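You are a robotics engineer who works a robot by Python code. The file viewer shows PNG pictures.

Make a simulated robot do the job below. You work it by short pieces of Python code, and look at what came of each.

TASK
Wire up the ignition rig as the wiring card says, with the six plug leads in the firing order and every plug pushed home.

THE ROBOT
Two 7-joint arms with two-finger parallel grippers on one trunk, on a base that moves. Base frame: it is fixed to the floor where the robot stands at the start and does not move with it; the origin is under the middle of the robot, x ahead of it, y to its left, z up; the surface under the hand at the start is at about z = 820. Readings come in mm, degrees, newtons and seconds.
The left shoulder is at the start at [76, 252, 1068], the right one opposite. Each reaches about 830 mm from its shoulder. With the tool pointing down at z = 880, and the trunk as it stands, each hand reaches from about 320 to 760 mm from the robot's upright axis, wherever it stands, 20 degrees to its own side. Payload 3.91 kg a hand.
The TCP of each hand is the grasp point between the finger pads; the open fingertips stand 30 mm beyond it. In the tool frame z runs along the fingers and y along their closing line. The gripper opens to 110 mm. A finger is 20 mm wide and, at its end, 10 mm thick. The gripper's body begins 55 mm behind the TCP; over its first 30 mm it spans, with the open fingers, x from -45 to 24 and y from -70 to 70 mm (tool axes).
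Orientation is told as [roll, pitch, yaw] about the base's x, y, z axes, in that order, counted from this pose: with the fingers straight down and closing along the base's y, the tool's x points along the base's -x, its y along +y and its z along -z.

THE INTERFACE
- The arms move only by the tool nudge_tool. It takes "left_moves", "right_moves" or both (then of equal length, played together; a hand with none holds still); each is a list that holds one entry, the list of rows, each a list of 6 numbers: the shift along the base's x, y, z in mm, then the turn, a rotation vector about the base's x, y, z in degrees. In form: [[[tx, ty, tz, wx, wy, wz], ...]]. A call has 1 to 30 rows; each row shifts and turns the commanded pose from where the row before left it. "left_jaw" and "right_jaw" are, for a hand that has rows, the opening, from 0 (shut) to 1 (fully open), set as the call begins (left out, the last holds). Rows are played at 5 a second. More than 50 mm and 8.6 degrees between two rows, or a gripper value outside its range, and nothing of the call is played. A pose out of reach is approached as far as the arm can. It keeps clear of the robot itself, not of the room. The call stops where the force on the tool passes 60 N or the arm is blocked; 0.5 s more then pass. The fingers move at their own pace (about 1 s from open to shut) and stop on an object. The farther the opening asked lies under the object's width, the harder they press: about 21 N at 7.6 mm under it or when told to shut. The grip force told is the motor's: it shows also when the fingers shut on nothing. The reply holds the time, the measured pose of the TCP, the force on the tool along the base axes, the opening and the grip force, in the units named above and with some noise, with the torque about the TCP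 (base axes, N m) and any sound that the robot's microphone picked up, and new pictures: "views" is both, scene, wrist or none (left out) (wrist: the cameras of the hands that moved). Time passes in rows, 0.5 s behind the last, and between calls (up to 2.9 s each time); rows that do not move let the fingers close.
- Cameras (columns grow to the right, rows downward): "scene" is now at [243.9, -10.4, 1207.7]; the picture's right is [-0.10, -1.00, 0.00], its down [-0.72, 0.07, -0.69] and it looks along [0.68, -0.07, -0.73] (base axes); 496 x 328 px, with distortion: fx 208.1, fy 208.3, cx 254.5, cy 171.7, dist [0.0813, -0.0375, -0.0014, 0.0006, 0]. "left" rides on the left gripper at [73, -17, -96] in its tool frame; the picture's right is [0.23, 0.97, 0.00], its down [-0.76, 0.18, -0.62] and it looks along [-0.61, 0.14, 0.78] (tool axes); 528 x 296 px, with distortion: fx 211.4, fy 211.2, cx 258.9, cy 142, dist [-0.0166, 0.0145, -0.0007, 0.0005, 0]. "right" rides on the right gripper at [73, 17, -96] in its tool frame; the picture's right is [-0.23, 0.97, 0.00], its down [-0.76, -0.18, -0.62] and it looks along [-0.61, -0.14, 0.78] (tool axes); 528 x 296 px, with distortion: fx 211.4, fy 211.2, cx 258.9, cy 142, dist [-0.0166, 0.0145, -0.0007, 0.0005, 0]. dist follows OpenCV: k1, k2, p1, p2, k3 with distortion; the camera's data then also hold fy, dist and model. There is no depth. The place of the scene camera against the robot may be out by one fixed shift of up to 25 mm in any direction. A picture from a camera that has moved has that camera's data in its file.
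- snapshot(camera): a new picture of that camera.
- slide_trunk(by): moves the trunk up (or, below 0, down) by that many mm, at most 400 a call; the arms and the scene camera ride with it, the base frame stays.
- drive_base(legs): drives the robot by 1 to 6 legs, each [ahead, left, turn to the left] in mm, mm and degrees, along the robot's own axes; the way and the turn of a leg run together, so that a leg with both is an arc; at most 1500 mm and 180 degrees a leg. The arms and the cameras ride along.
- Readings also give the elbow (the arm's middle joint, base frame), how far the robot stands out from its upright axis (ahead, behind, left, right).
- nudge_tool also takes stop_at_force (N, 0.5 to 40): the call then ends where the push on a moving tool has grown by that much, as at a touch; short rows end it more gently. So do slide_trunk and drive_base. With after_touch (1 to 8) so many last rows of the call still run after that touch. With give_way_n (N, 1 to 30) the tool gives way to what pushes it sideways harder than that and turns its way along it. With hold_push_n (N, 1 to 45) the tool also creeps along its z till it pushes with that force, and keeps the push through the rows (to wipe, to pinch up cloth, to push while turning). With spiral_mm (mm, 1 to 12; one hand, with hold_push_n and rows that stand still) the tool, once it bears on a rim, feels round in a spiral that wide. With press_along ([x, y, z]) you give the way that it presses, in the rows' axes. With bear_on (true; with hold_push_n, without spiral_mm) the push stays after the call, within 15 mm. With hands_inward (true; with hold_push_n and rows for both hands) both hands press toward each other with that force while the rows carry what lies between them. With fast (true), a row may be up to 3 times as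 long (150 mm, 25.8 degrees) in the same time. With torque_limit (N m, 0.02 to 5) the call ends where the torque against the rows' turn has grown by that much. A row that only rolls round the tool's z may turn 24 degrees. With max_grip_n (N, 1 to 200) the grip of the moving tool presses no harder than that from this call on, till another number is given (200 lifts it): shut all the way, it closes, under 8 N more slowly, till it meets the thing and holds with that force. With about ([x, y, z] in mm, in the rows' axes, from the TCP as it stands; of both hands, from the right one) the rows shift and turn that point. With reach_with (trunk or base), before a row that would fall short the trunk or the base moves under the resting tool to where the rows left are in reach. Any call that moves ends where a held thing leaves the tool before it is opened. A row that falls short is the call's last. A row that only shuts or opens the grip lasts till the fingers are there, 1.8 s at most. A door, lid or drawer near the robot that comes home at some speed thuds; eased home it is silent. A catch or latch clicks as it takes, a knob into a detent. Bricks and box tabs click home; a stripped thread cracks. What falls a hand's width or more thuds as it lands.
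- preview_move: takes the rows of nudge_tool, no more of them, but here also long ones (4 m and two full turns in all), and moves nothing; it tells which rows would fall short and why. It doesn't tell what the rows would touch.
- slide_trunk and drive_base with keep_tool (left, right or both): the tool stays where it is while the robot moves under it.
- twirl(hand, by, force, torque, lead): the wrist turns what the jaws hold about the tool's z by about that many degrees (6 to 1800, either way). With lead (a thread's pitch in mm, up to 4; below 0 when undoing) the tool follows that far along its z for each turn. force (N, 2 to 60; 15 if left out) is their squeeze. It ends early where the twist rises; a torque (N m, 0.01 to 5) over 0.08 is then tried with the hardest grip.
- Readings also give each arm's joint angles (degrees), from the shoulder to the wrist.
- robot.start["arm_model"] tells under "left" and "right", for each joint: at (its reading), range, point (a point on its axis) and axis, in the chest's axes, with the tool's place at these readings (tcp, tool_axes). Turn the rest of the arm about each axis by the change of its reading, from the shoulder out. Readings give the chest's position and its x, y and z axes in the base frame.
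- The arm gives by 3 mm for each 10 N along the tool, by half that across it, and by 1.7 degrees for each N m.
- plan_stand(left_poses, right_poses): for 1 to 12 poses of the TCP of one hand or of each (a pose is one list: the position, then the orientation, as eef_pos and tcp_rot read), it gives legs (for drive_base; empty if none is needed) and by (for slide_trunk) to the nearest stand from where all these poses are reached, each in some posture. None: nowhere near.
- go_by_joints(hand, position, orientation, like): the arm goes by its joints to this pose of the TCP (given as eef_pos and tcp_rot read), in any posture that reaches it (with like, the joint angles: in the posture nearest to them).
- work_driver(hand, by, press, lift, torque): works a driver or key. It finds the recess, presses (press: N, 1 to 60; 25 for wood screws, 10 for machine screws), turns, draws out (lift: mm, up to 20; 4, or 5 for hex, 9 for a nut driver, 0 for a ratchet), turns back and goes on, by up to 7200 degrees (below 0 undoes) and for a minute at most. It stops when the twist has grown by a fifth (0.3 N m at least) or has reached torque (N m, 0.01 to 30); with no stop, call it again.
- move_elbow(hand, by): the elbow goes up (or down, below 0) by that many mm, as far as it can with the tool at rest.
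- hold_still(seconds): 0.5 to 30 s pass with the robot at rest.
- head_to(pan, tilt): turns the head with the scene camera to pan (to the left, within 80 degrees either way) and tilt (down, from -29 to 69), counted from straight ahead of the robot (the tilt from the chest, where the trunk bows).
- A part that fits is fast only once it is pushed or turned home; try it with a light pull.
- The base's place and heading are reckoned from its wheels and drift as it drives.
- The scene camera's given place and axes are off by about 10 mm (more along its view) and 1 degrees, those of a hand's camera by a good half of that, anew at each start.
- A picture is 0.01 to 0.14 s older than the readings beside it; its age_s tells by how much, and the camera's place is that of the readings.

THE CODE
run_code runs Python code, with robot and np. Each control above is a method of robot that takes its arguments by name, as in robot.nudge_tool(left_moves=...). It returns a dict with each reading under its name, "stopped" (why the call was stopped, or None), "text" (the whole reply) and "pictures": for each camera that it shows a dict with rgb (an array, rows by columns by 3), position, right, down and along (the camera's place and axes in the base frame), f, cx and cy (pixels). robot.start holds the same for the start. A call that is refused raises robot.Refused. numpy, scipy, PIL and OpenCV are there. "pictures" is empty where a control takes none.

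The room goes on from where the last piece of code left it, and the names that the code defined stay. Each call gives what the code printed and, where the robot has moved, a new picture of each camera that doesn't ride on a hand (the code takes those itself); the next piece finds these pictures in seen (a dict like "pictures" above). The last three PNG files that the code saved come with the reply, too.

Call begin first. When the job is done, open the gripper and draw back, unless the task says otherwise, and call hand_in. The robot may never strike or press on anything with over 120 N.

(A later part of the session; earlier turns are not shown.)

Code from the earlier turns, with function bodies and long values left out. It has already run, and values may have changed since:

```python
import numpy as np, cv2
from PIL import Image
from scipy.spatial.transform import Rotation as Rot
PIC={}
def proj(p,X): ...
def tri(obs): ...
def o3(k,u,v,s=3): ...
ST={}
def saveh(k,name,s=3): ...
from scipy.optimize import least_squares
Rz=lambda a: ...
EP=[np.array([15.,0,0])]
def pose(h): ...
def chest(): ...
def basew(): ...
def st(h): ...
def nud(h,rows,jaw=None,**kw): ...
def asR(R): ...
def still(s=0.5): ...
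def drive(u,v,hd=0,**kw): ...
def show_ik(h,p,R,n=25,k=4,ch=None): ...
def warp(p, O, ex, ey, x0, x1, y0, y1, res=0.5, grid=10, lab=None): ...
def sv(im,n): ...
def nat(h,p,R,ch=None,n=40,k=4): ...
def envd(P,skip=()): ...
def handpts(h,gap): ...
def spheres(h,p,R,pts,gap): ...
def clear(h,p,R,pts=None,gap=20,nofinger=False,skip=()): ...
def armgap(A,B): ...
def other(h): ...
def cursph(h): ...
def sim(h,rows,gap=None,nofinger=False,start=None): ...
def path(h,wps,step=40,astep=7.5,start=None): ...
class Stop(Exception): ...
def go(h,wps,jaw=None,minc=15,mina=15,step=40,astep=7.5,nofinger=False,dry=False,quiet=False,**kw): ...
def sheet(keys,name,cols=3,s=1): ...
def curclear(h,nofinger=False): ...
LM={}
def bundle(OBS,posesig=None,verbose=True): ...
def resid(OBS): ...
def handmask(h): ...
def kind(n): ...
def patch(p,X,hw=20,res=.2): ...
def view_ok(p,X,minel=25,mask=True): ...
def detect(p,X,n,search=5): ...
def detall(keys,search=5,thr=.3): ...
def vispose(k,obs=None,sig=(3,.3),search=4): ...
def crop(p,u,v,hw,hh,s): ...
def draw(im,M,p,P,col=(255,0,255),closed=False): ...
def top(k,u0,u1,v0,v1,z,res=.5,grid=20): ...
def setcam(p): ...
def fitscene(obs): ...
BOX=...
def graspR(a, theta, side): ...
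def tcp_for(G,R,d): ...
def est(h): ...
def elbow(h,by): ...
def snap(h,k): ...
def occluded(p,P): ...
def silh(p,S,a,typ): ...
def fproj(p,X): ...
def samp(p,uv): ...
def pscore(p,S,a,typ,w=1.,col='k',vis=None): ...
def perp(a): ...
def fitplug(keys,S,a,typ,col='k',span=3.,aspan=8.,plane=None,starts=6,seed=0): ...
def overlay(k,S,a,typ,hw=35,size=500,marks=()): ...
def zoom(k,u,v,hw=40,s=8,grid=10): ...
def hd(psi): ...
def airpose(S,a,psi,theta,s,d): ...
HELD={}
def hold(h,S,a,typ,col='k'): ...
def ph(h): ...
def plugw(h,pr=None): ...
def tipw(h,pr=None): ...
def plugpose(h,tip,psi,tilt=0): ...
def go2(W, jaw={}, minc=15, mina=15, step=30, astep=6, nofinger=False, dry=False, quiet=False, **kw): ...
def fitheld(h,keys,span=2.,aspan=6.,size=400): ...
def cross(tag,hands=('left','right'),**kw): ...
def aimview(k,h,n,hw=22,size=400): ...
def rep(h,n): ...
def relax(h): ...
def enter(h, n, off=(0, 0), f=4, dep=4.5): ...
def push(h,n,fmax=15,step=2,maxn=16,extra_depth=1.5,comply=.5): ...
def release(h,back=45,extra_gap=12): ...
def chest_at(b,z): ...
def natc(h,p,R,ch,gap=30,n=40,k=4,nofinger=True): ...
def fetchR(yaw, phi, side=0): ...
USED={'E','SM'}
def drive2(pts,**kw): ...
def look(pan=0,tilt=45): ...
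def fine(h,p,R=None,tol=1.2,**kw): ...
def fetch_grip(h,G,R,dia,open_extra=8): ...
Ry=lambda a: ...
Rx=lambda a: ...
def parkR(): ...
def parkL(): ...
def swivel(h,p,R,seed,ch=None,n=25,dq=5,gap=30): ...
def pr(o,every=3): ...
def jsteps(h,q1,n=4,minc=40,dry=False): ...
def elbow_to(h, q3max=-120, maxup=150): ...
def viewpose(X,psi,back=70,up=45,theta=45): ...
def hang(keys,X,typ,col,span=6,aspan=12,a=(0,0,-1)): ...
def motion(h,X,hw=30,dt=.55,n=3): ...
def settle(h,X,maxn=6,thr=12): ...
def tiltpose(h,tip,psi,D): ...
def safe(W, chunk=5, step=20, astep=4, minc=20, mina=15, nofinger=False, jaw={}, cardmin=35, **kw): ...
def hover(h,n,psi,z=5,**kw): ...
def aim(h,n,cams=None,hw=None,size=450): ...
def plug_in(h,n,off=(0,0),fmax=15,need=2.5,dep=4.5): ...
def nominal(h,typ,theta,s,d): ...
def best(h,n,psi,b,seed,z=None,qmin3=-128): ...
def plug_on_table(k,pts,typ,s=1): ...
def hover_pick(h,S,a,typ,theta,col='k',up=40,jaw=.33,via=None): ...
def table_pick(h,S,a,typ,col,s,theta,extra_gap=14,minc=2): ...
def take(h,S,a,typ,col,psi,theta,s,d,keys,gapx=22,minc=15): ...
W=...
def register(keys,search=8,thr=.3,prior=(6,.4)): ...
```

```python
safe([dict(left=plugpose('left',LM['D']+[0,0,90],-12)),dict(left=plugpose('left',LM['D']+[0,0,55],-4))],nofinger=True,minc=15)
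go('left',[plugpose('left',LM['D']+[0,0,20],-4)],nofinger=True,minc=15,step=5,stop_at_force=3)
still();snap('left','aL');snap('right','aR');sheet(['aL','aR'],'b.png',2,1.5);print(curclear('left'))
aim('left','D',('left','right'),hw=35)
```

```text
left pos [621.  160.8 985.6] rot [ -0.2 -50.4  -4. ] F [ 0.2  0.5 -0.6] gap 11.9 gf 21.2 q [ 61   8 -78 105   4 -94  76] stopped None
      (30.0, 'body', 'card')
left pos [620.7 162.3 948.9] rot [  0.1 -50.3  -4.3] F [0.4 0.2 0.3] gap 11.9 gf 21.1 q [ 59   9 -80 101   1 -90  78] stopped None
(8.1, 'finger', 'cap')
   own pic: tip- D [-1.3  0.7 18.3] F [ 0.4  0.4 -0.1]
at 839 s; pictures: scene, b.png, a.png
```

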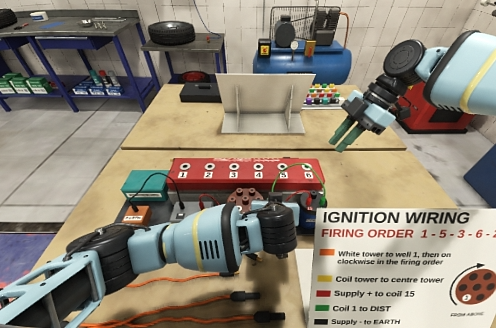

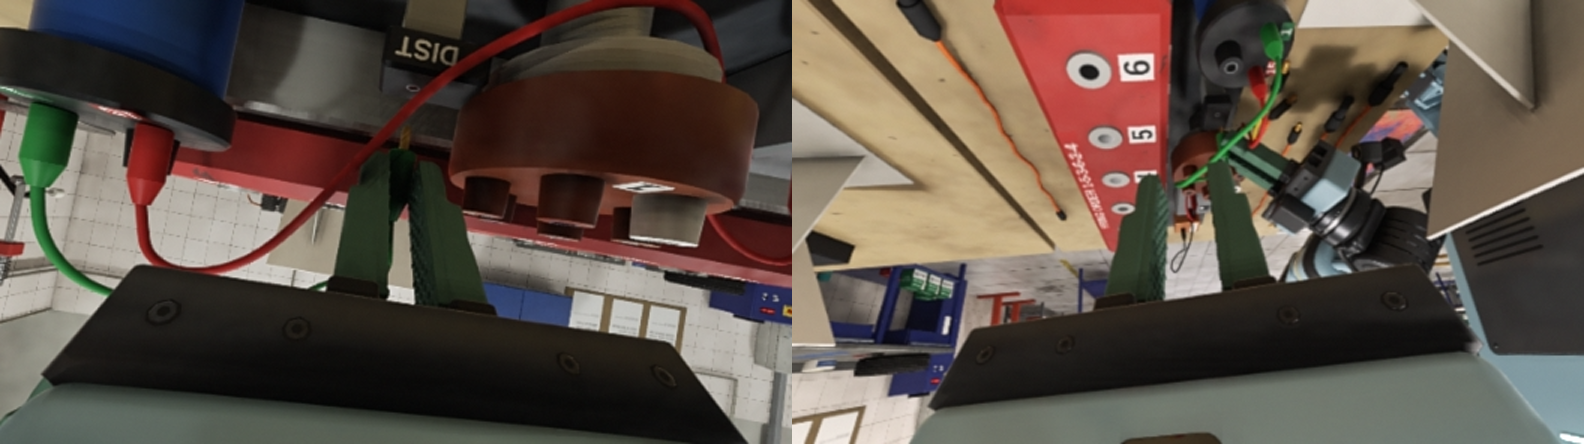

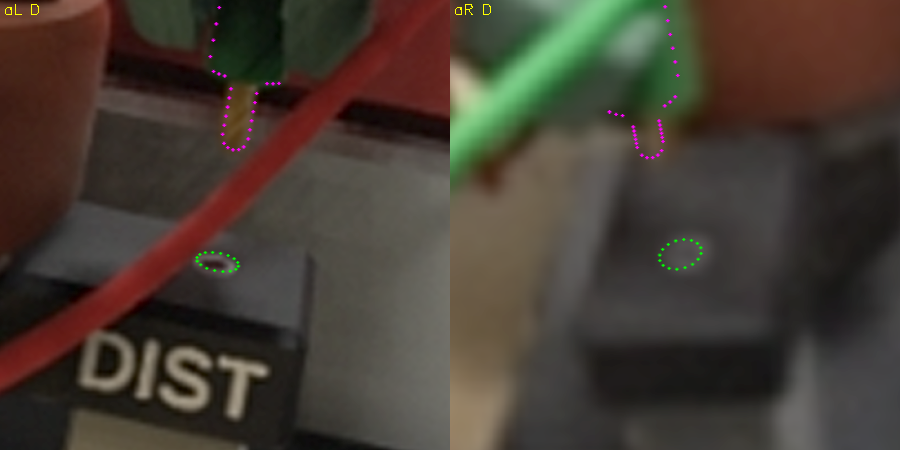

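```python
go('left',[plugpose('left',LM['D']+[0,0,5],-4)],nofinger=True,minc=12,step=4,stop_at_force=3);still()
aim('left','D',('left','right'));Image.open('a.png').save('b.png')
if plug_in('left','D',off=(-.4,0)):
    aim('left','D',('left','right'),hw=35)
```

```text
left pos [622.9 158.8 934.7] rot [  0.  -50.9  -3.6] F [-0.4 -0.   0.3] gap 11.9 gf 21.4 q [ 58   8 -81  99   0 -88  80] stopped None
   own pic: tip- D [ 1.  -2.3  4.5] F [-0.6  1.1 -0.6]
   tip- D [0.4 0.3 2.5] F [-0.9  0.  -0.4] gap 11.9
   tip- D [ 0.3 -0.1 -3.3] F [-0.  -1.5  2.7] gap 11.9
   tip- D [-0.8 -0.6 -5.3] F [-0.3 -0.9  3.3] gap 11.9
   tip- D [-0.5  0.2 -5.1] F [-1.2 -1.5  5.1] gap 11.9
   tip- D [-1.   0.2 -6.2] F [ 0.  -0.9  8.3] gap 11.9
   tip- D [-0.2  0.6 -6.5] F [-0.1 -0.1  9.4] gap 11.9
   >> heard: snap
   tip- D [  0.2  -0.3 -10.5] F [-1.7 -0.1  8.3] gap 11.9
   tip- D [  0.1   0.4 -12.2] F [ 0.1  0.  10.1] gap 11.9
   tip- D [  0.2   0.3 -12.1] F [-1.2  1.8 12. ] gap 11.9
   tip- D [  0.4   0.1 -12.3] F [-0.6  3.  17. ] gap 11.9
snap True (24.9, 'body', 'cap')
   own pic: tip- D [ -0.4  -0.5 -12.6] F [-0.6  3.  17. ]
at 853 s; pictures: scene, b.png, a.png
```

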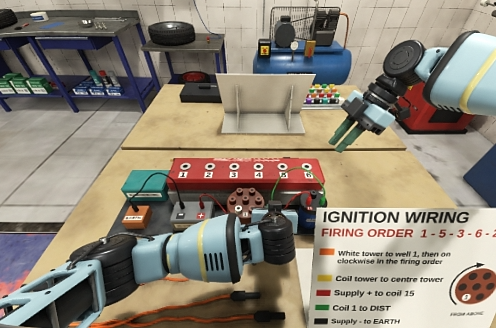

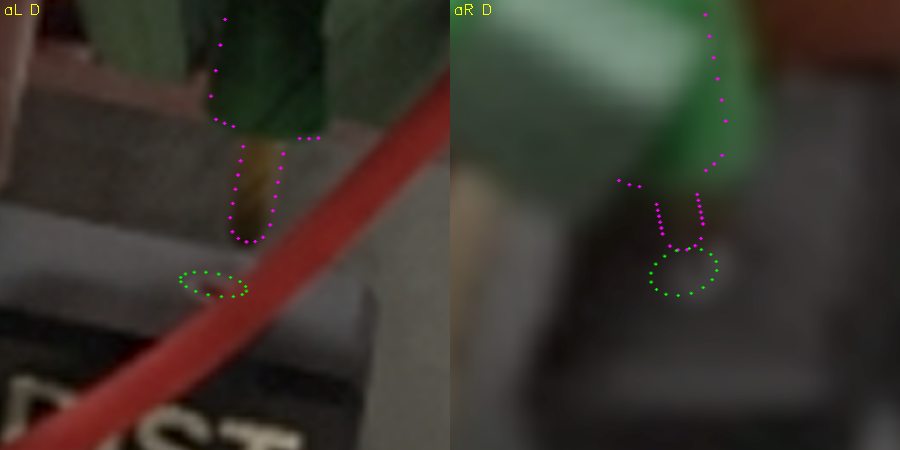

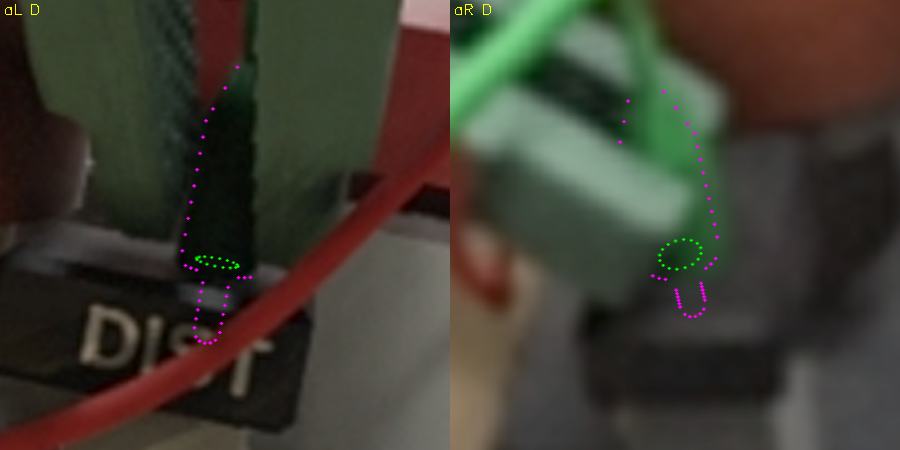

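```python
release('left',back=45,extra_gap=5);USED.add('D')
safe([dict(left=([570,215,1030],[0,-48,-20])),dict(left=([620,480,1150],[0,-45,-35]))],nofinger=True,minc=12,step=25)
still();snap('scene','s');snap('right','aR');saveh('s','a.png',3);saveh('aR','b.png',2)
```

```text
relaxed F [ 2.5 -0.   5. ]
left pos [584.4 163.2 943.8] rot [ -0.3 -51.1  -3.6] F [ 1.7 -0.4 -0.3] gap 17.0 gf 0.1 q [ 55   9 -82 107  -4 -95  80] stopped None
left pos [ 623.   480.9 1147.3] rot [ -0.4 -45.  -34.9] F [-0.5  1.3 -0.3] gap 17.0 gf 0.0 q [ 70  72 -50 124  78 -60  16] stopped None
      (166.1, 'body', 'blackarch')
at 865 s; pictures: scene, a.png, b.png
```

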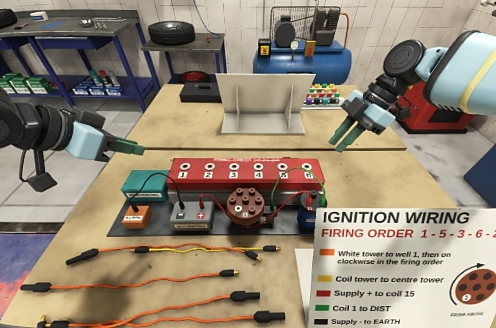

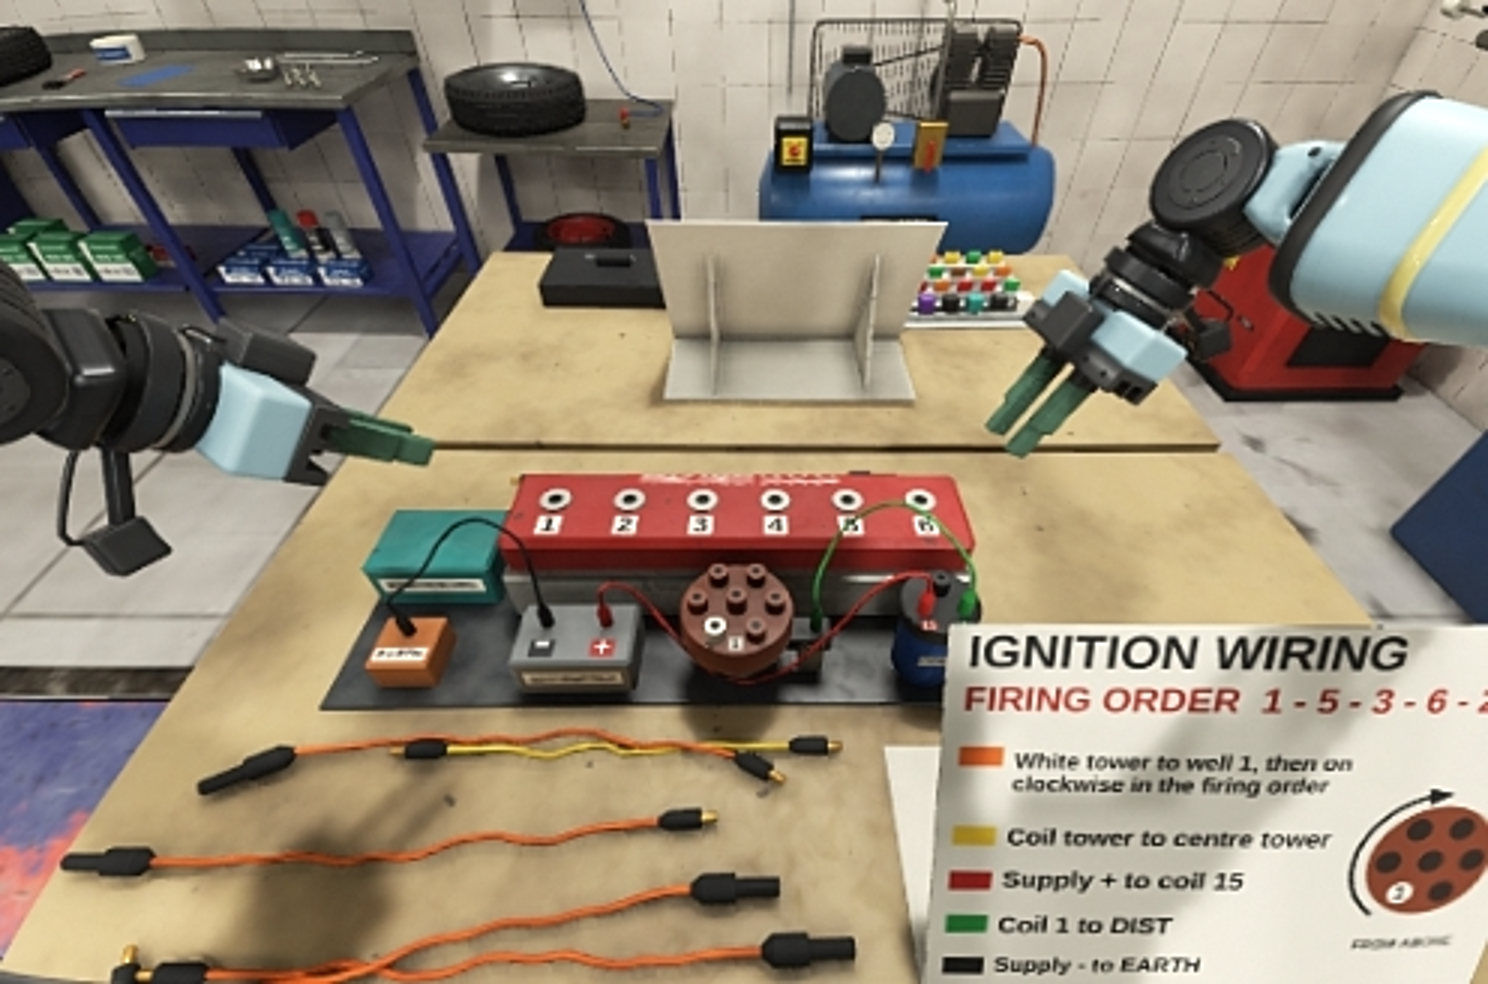

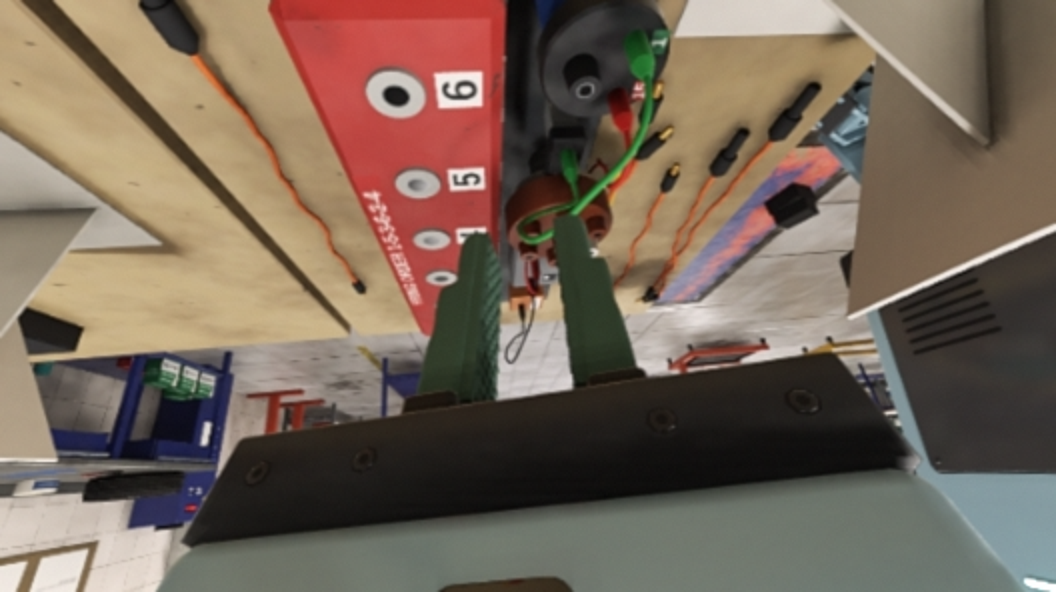

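```python
BOX['greenarch']=([630,15,820],[690,165,1035])
safe([dict(left=([700,560,1250],[0,-50,-30]),right=([700,-120,1280],[0,-40,70]))],step=35,astep=7,chunk=8)
drive2([(255,150)]);still();snap('scene','s');register(['s'],search=10)
R=fetchR(90,6,30);pD=tcp_for([853,-18,831],R,3)
elbow_to('right',-122)
safe([dict(right=(pD+[-10,-50,220],R)),dict(right=(pD+[0,-40,65],R))],jaw={'right':.25},step=30,astep=6,nofinger=True)
go('right',[(pD,R)],jaw=.2,dry=True)
still();snap('right','t');saveh('t','a.png',2);sv(top('t',800,900,-70,70,831,.15,10),'b.png')
```

```text
left pos [ 700.   560.8 1250.9] rot [  0.1 -50.  -30.3] F [ 0.3  0.3 -0.1] gap 17.0 gf 0.1 q [ 81  67 -44 102  86 -69   2] stopped None
      (241.3, 'cam', 'blackarch')
right pos [ 701.6 -120.4 1278.3] rot [  0.1 -40.2  70. ] F [-0.1 -0.8 -0.3] gap 21.8 gf 0.0 q [ 128   53 -105   72  135  -78  -53] stopped None
      (229.1, 'cam', 'card')
base [258.8 150.6  -0.8] None
register [-0.04, -0.12, 1.07] n {'s': 7} pic corr [[-0.0, 0.0, 0.1]] base [258.9 151.5  -0.8]
right pos [ 797.4 -173.6 1277.4] rot [  0.  -40.4  70.1] F [ 0.7 -0.3  0.2] gap 21.8 gf 0.0 q [ 134   51 -118   72  143  -74  -57] stopped None
   elbow [ 455.6 -345.4 1373.5] (207.0, 'upper', 'card')
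right pos [850.9 -72.2 919.3] rot [ -7.2 -29.9  93.7] F [ 1.2  0.6 -0.5] gap 27.8 gf 0.1 q [  94   30 -115   55  135  -52  -87] stopped None
      (59.6, 'upper', 'card')
  sim right {'clear': (0.9, 'finger', 'table'), 'arms': (368.0, 'upper', 'upper'), 'err': 0.1, 'mg': 28, 'q': array([  86,   22, -114,   45,  136,  -49,  -90])}
at 876 s; pictures: scene, a.png, b.png
```

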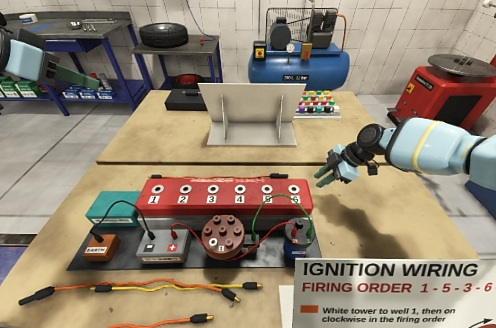

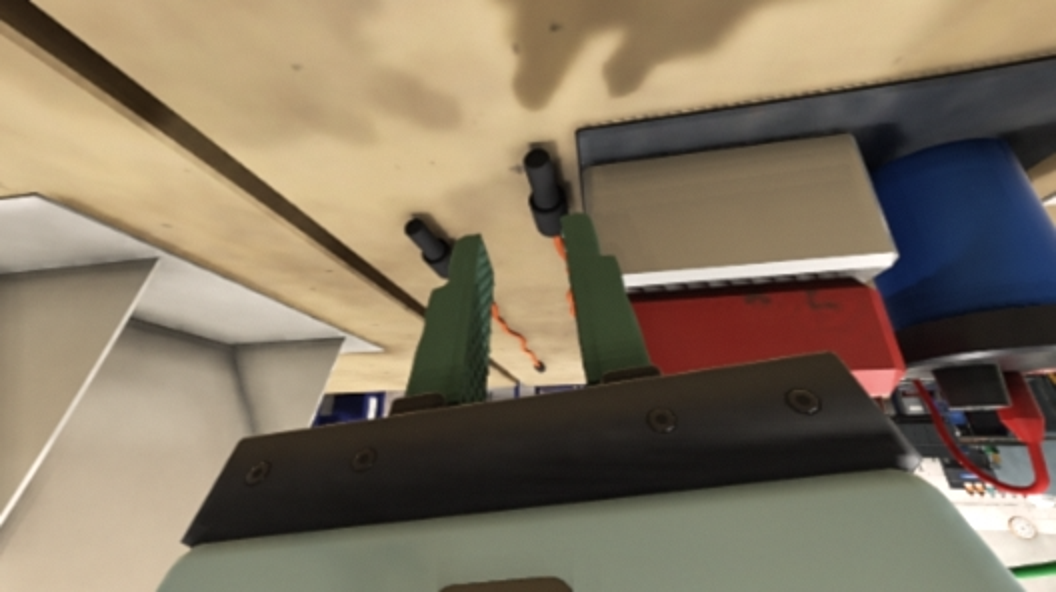

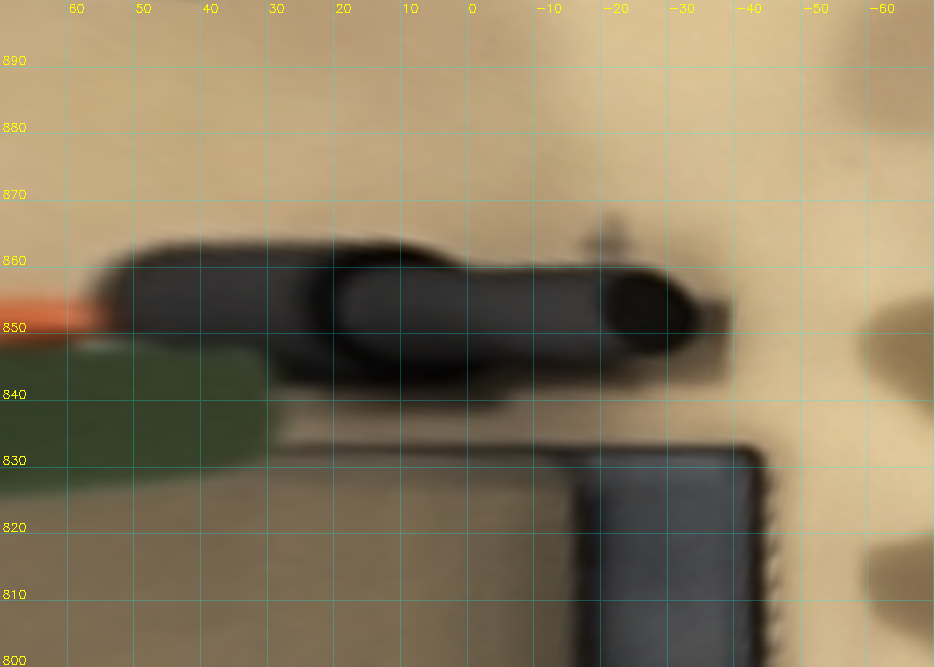

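```python
fetch_grip('right',[855,-16,831],R,13.6,7.5);print(curclear('right',1))
g=ST['right_finger_gap']
if not 11<g<15: raise Stop('gap')
p=pose('right')[0]
go('right',[(p+[6,-25,30],None)],nofinger=True,step=8,stop_at_force=4)
snap('right','t');saveh('t','b.png',2)
W=[([868,-60,980],fetchR(90,12,25)),([885,10,1180],fetchR(90,40,15)),([885,90,1500],fetchR(90,68,10))]
go('right',W,nofinger=True,step=20,astep=4,stop_at_force=5,minc=20)
still(2);snap('scene','s');saveh('s','a.png',2)
```

```text
>> stopped in row 8 (right hand): the force on the tool changed by as much as was asked; the commanded pose now lies on the row's line, as far along as the tool got
   depth 5.804010459081495
right pos [852.4 -28.6 851.7] rot [ -6.7 -29.8  93.4] F [-0.4 -0.6 -0.1] gap 12.9 gf 20.5 q [  85   20 -113   43  136  -50  -90] stopped None
(14.1, 'body', 'cover')
right pos [857.6 -54.8 880.5] rot [ -6.7 -29.8  93.4] F [ 0.9  0.7 -0.8] gap 12.9 gf 21.6 q [  88   24 -112   45  135  -52  -90] stopped None
right pos [ 885.9   90.9 1502.7] rot [-68.4  -3.5  99.1] F [-0.   0.8 -0.2] gap 12.9 gf 20.9 q [ 147   12 -114   65   89  -48  -35] stopped None
at 912 s; pictures: scene, b.png, a.png
```

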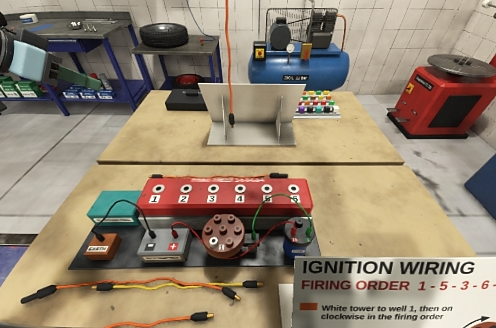

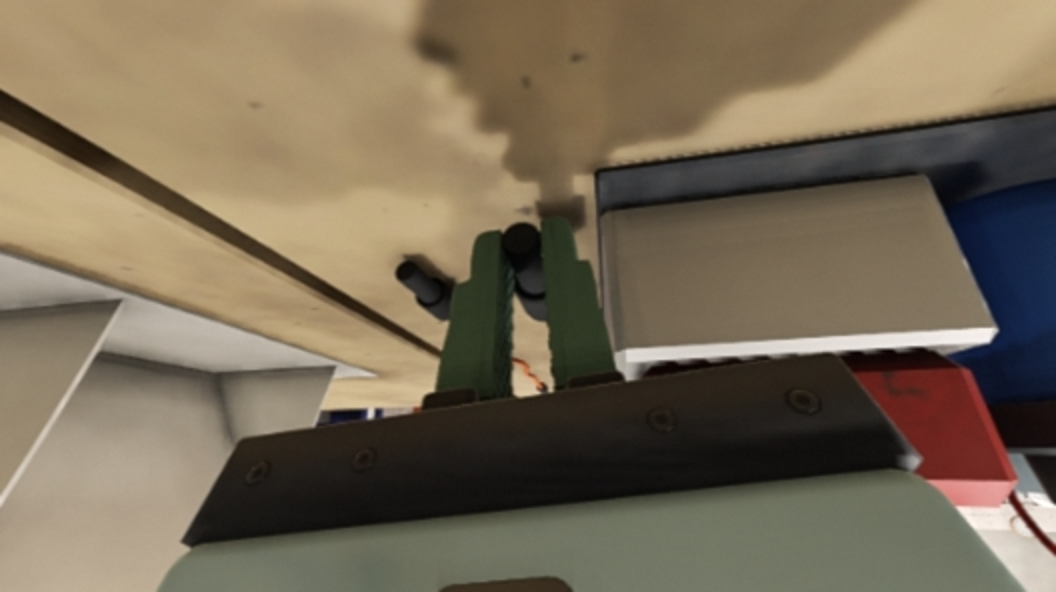

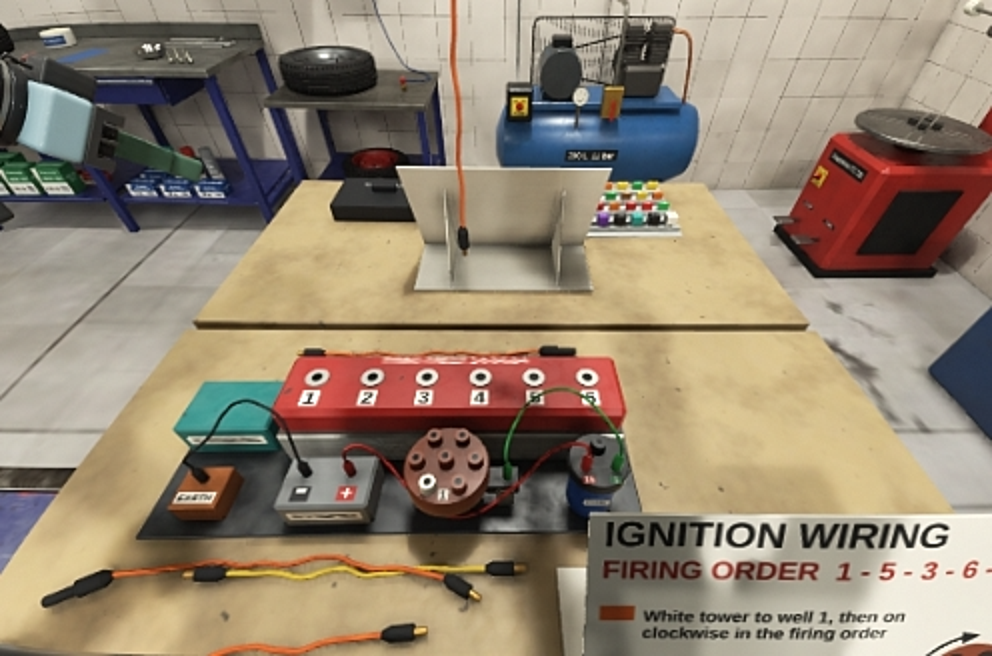

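```python
go('right',[([690,130,1510],fetchR(90,35,35))],step=15,astep=3)
drive2([(110,150),(110,370)]);still();snap('scene','s');register(['s'],search=10)
go('right',[([505,330,1350],[0,-30,88])],step=15,astep=3)
X=np.array([505,440,930.])
safe([dict(left=viewpose(X+[0,30,0],-75))],jaw={'left':.45},step=30,astep=6,chunk=10)
still(4);settle('left',X)
snap('scene','h2');snap('left','h1');saveh('h1','a.png',2);saveh('h2','b.png',2)
```

```text
right pos [ 691.5  128.9 1509.4] rot [-40.7 -28.  112.1] F [ 1.4  0.3 -0.1] gap 12.9 gf 20.8 q [152  25 -94  82 125 -66 -37] stopped None
base [105.1 369.3  -0.8] None
register [0.04, 2.34, -0.33] n {'s': 7} pic corr [[0.1, -0.0, -0.2]] base [107.4 369.4  -0.8]
right pos [ 504.9  330.4 1349.9] rot [ -0.  -30.   88.1] F [ 0.8 -0.2 -0.2] gap 12.9 gf 21.4 q [141  30 -98  94 138 -72 -24] stopped None
left pos [482.6 554.9 993.1] rot [ -0.3 -44.7 -75.2] F [-0.4 -0.1  0. ] gap 50.0 gf 0.0 q [ 51  67 -58 125  88 -48 -30] stopped None
      (109.4, 'body', 'blackarch')
  motion [19.4, 10.7] 5
at 965 s; pictures: scene, a.png, b.png
```

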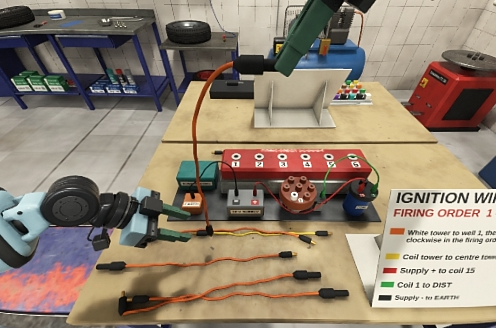

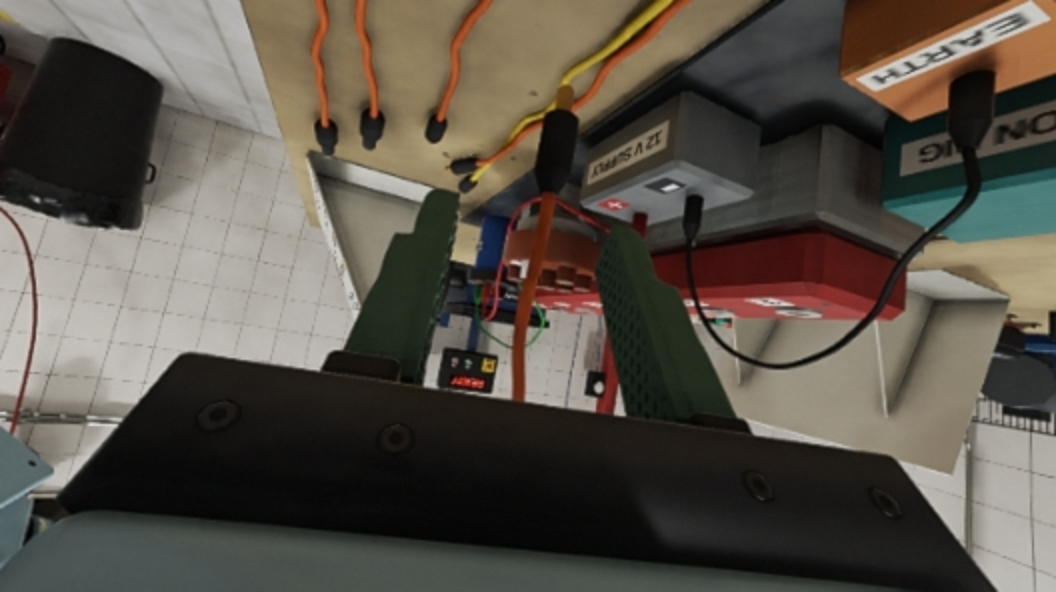

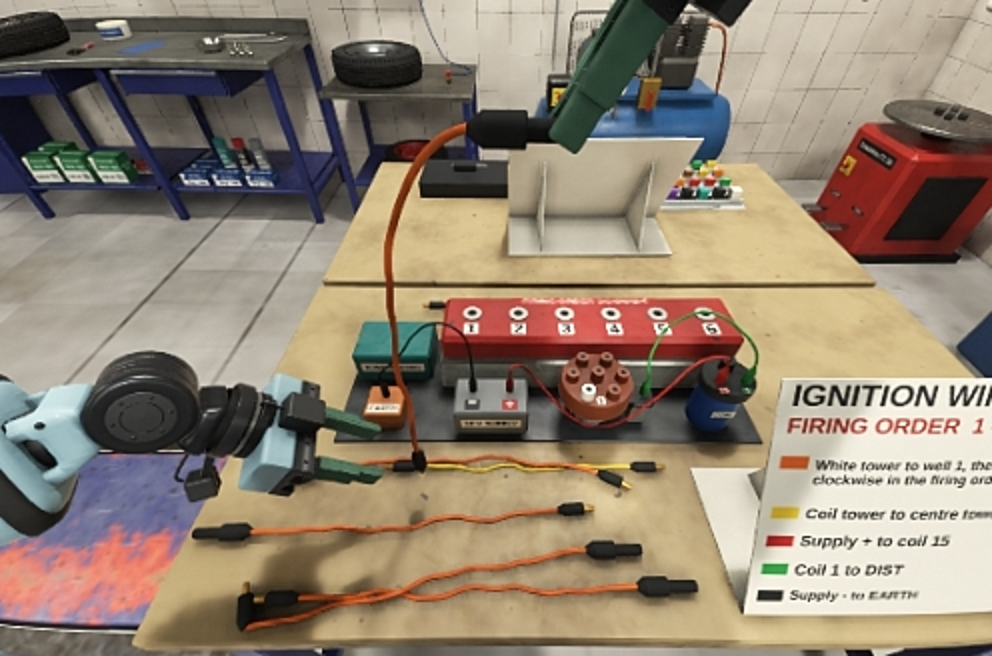

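```python
still(3);snap('scene','h2');snap('left','h1')
X,e=tri([o3('h2',419,461,2),o3('h1',557,148,2)]);print(X,e)
S,a=hang(['h1','h2'],X,'tow','k',span=3)
take('left',S,a,'tow','k',-75,42,19,7,['h1','h2'],minc=20)
W=[dict(left=([505,580,1100],[0,-35,-80]),right=([505,280,1230],[0,-50,80])),dict(left=([505,570,1250],[0,-25,-85]),right=([500,310,1030],[0,-68,75])),dict(left=([505,560,1340],[0,-20,-85]),right=([500,365,965],[0,-72,72]))]
safe(W,chunk=7);still();snap('scene','s');saveh('s','c.png',2)
```

```text
[509.6 494.2 916.3] [1.8, 1.8]
  plug S [510.6 494.5 902.2] a [0.005, -0.011, -1.0]
  plug S [510.3 493.9 901.3] a [0.011, -0.044, -0.999]
left pos [507.7 512.2 936.2] rot [ -0.4 -44.6 -75. ] F [ 1.  -0.3  0.4] gap 15.4 gf 21.1 q [ 49  55 -61 116  79 -47 -28] stopped None
  held left tow S [11.8  0.  37.5] theta 42.0
  sim {'left': {'clear': (261.9, 'finger', 'blackarch'), 'err': 0.0, 'mg': 2, 'q': [108, 41, -51, 100, 114, -113, -14]}, 'right': {'clear': (19.6, 'fore', 'card'), 'err': 0.5, 'mg': 21, 'q': [94, 35, -126, 113, 112, 20, -39]}} arms (298.1, 'finger', 'finger') span 395
Traceback (most recent call last):
  File "code112", line 7, in <module>
    safe(W,chunk=7);still();snap('scene','s');saveh('s','c.png',2)
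    ~~~~^^^^^^^^^^^
  File "code89", line 16, in safe
    if len(w)==2:go2([w],jaw=jaw,step=step,astep=astep,minc=minc,mina=mina,nofinger=nofinger,quiet=True,**kw)
                 ~~~^^^^^^^^^^^^^^^^^^^^^^^^^^^^^^^^^^^^^^^^^^^^^^^^^^^^^^^^^^^^^^^^^^^^^^^^^^^^^^^^^^^^^^^^^
  File "code41", line 32, in go2
    if bad:raise Stop('clearance')
           ^^^^^^^^^^^^^^^^^^^^^^^
Stop: clearance
at 981 s; pictures: scene, a.png, b.png
```

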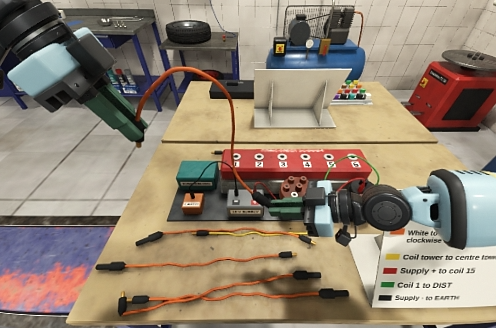

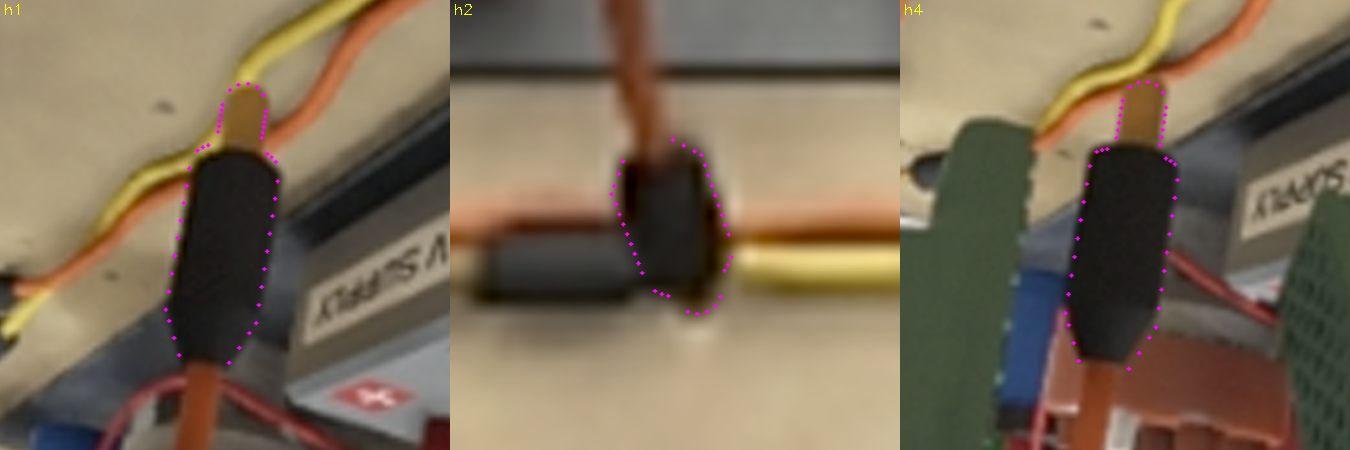

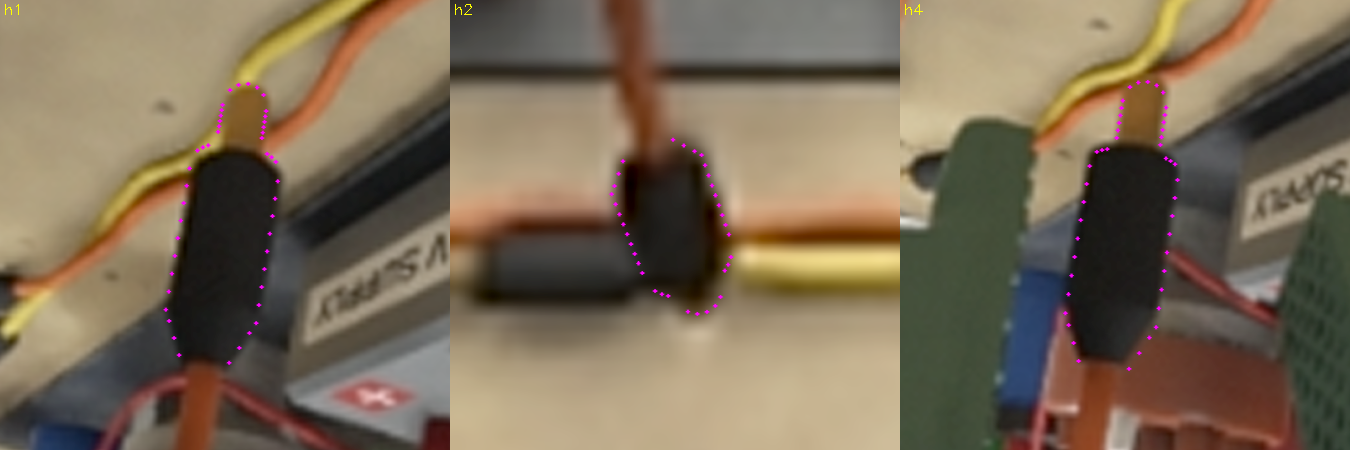

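```python
st('left'); st('right'); print(basew(), chest())
print(HELD)
snap('scene','s'); snap('left','aL'); snap('right','aR')
saveh('s','a.png',2); saveh('aL','b.png',2); saveh('aR','c.png',2)
```

```text
left pos [ 505.1  573.  1250.3] rot [  0.2 -24.7 -85.3] F [ 0.8  0.6 -0.1] gap 15.4 gf 20.9 q [  94   51  -50  111  110 -101  -19] stopped None
right pos [ 501.2  311.6 1030.3] rot [  0.5 -67.8  74.4] F [ 0.4  0.9 -0.9] gap 12.9 gf 20.9 q [  96   50 -114  121  105   -1  -32] stopped None
[107.4 369.4  -0.8] (array([ 104.1,  368.4, 1253.7]), array([[ 1. ,  0. ,  0.2],
       [-0. ,  1. , -0. ],
       [-0.2,  0. ,  1. ]]))
{'left': {'S': array([11.8,  0. , 37.5]), 'a': array([0.7, 0. , 0.7]), 'typ': 'tow', 'col': 'k'}}
at 981 s; pictures: a.png, b.png, c.png
```

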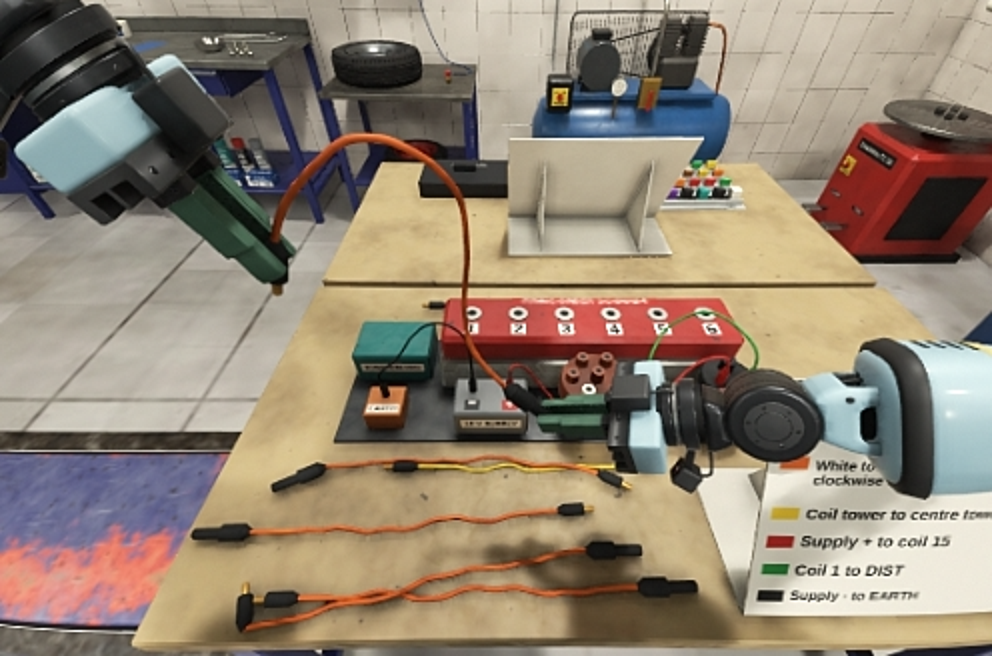

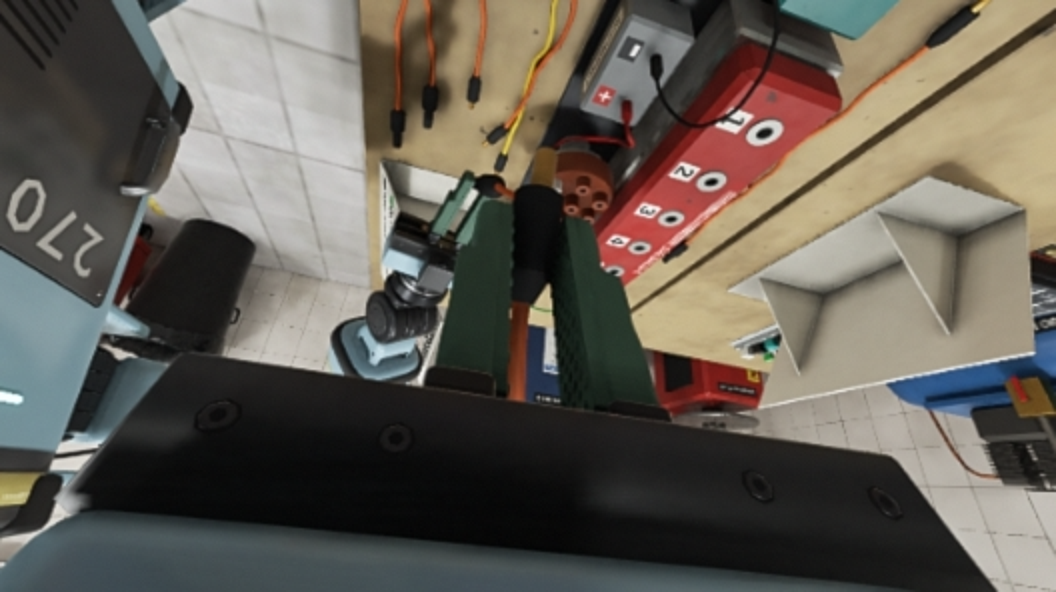

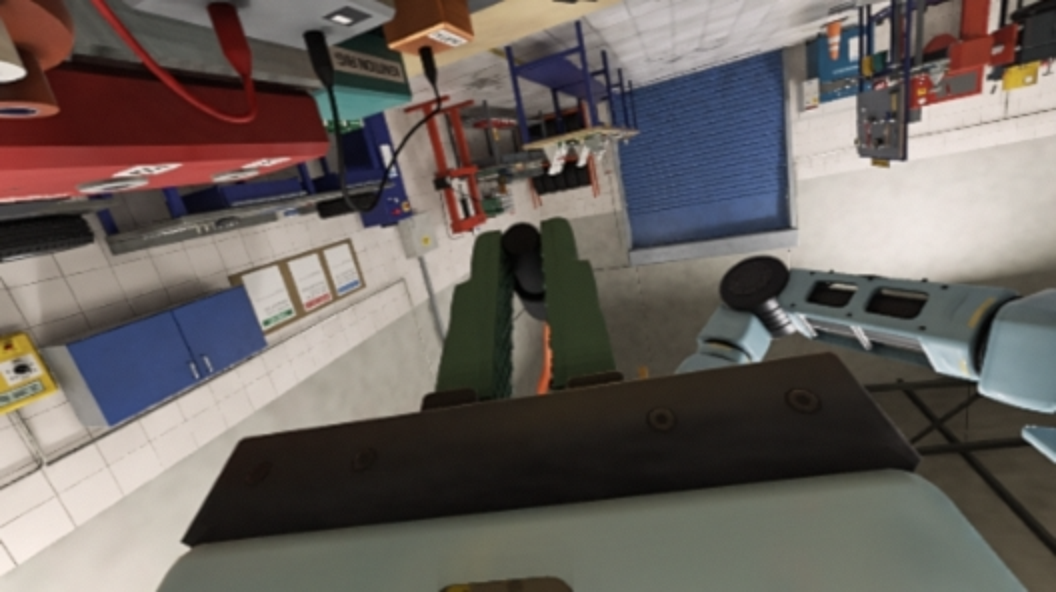

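```python
go('left',[((505,540,1305),(0,-30,-85))],step=15,astep=3)
still(1);snap('scene','s');saveh('s','a.png',2)
nud('right',[[0]*6]*4,jaw=.45);st('right')
p,R=pose('right')
s=go('right',[(p+[-5,-45,5],(0,-55,70))],dry=True,step=15,astep=3)
snap('scene','s');saveh('s','b.png',2)
```

```text
left pos [ 505.5  538.6 1305.7] rot [ -0.2 -30.  -85.3] F [0.1 0.7 0.2] gap 15.4 gf 20.9 q [ 100   45  -49  107  113 -100  -14] stopped None
right pos [ 501.   311.5 1030.3] rot [  0.6 -67.6  74.5] F [-1.2 -0.1 -0.2] gap 49.8 gf 0.1 q [  97   50 -115  122  105   -1  -32] stopped None
  sim right {'clear': (27.5, 'wrist', 'card'), 'arms': (301.3, 'body', 'finger'), 'err': 0.4, 'mg': 1, 'q': array([ 128,   42, -146,  127,  127,    8,  -38])}
at 985 s; pictures: scene, a.png, b.png
```

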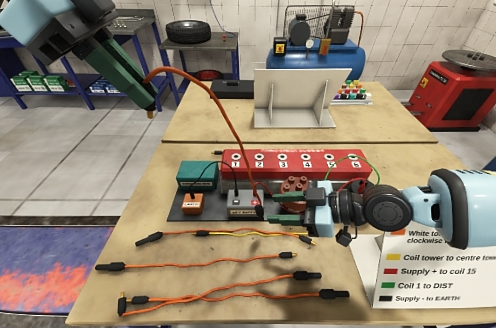

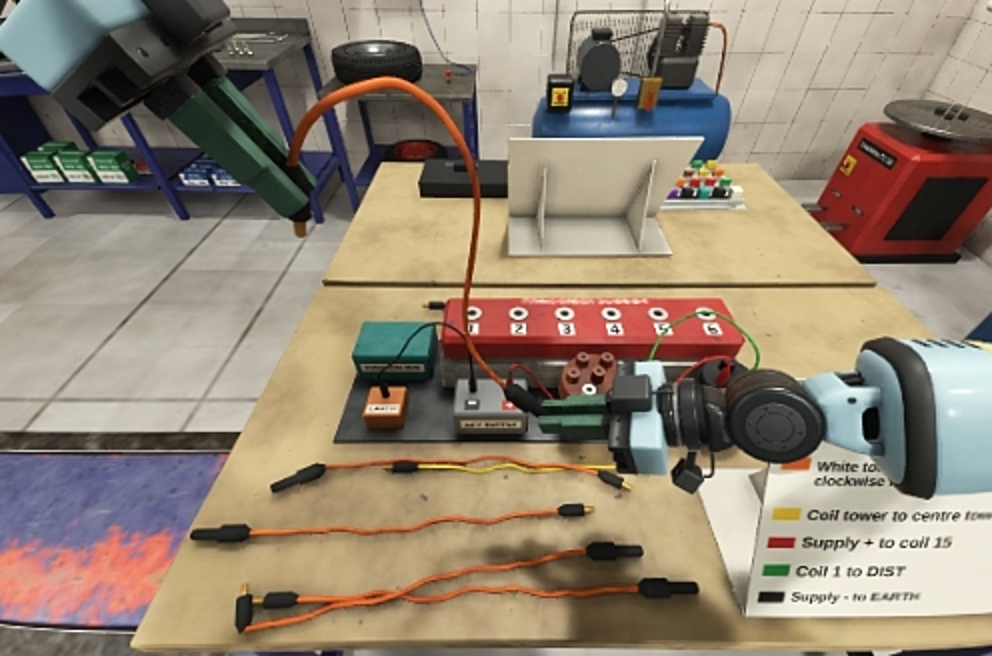

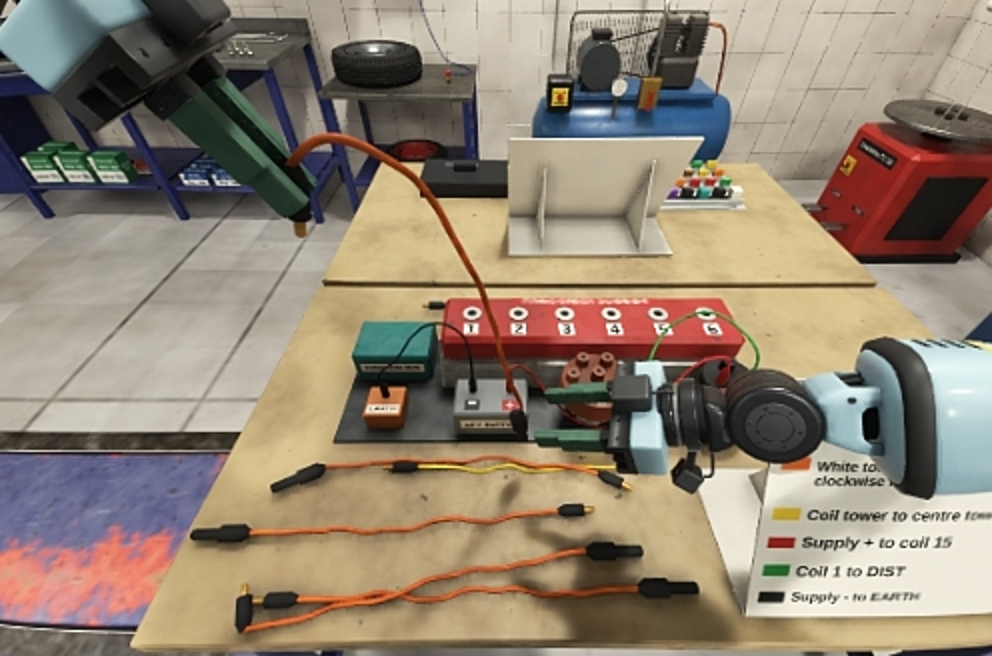

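```python
still(5)
snap('scene','h2');snap('right','h1');snap('left','h3')
saveh('h2','a.png',2);saveh('h1','b.png',2);saveh('h3','c.png',2)
q=np.array(ST['right_joint angles'],float)
for tgt in [((470,330,1060),(0,-45,55)),((460,300,1080),(0,-45,60)),((480,310,1060),(0,-60,55)),((470,310,1050),(0,-68,50))]:
    print(tgt);go('right',[tgt],dry=True,step=15,astep=3)
```

```text
((470, 330, 1060), (0, -45, 55))
  sim right {'clear': (36.5, 'wrist', 'card'), 'arms': (236.5, 'body', 'finger'), 'err': 41.8, 'mg': 1, 'q': array([ 138,   18, -146,  132,  163,   21,  -40])}
((460, 300, 1080), (0, -45, 60))
  sim right {'clear': (36.3, 'wrist', 'card'), 'arms': (252.2, 'body', 'finger'), 'err': 45.1, 'mg': 1, 'q': array([ 141,   26, -146,  134,  163,   14,  -48])}
((480, 310, 1060), (0, -60, 55))
  sim right {'clear': (35.8, 'wrist', 'card'), 'arms': (265.7, 'body', 'finger'), 'err': 0.4, 'mg': 1, 'q': array([ 130,   30, -146,  138,  160,   37,  -54])}
((470, 310, 1050), (0, -68, 50))
  sim right {'clear': (34.9, 'wrist', 'card'), 'arms': (280.2, 'body', 'finger'), 'err': 0.1, 'mg': 1, 'q': array([ 122,   31, -146,  141,  153,   53,  -54])}
at 993 s; pictures: scene, a.png, b.png, c.png
```

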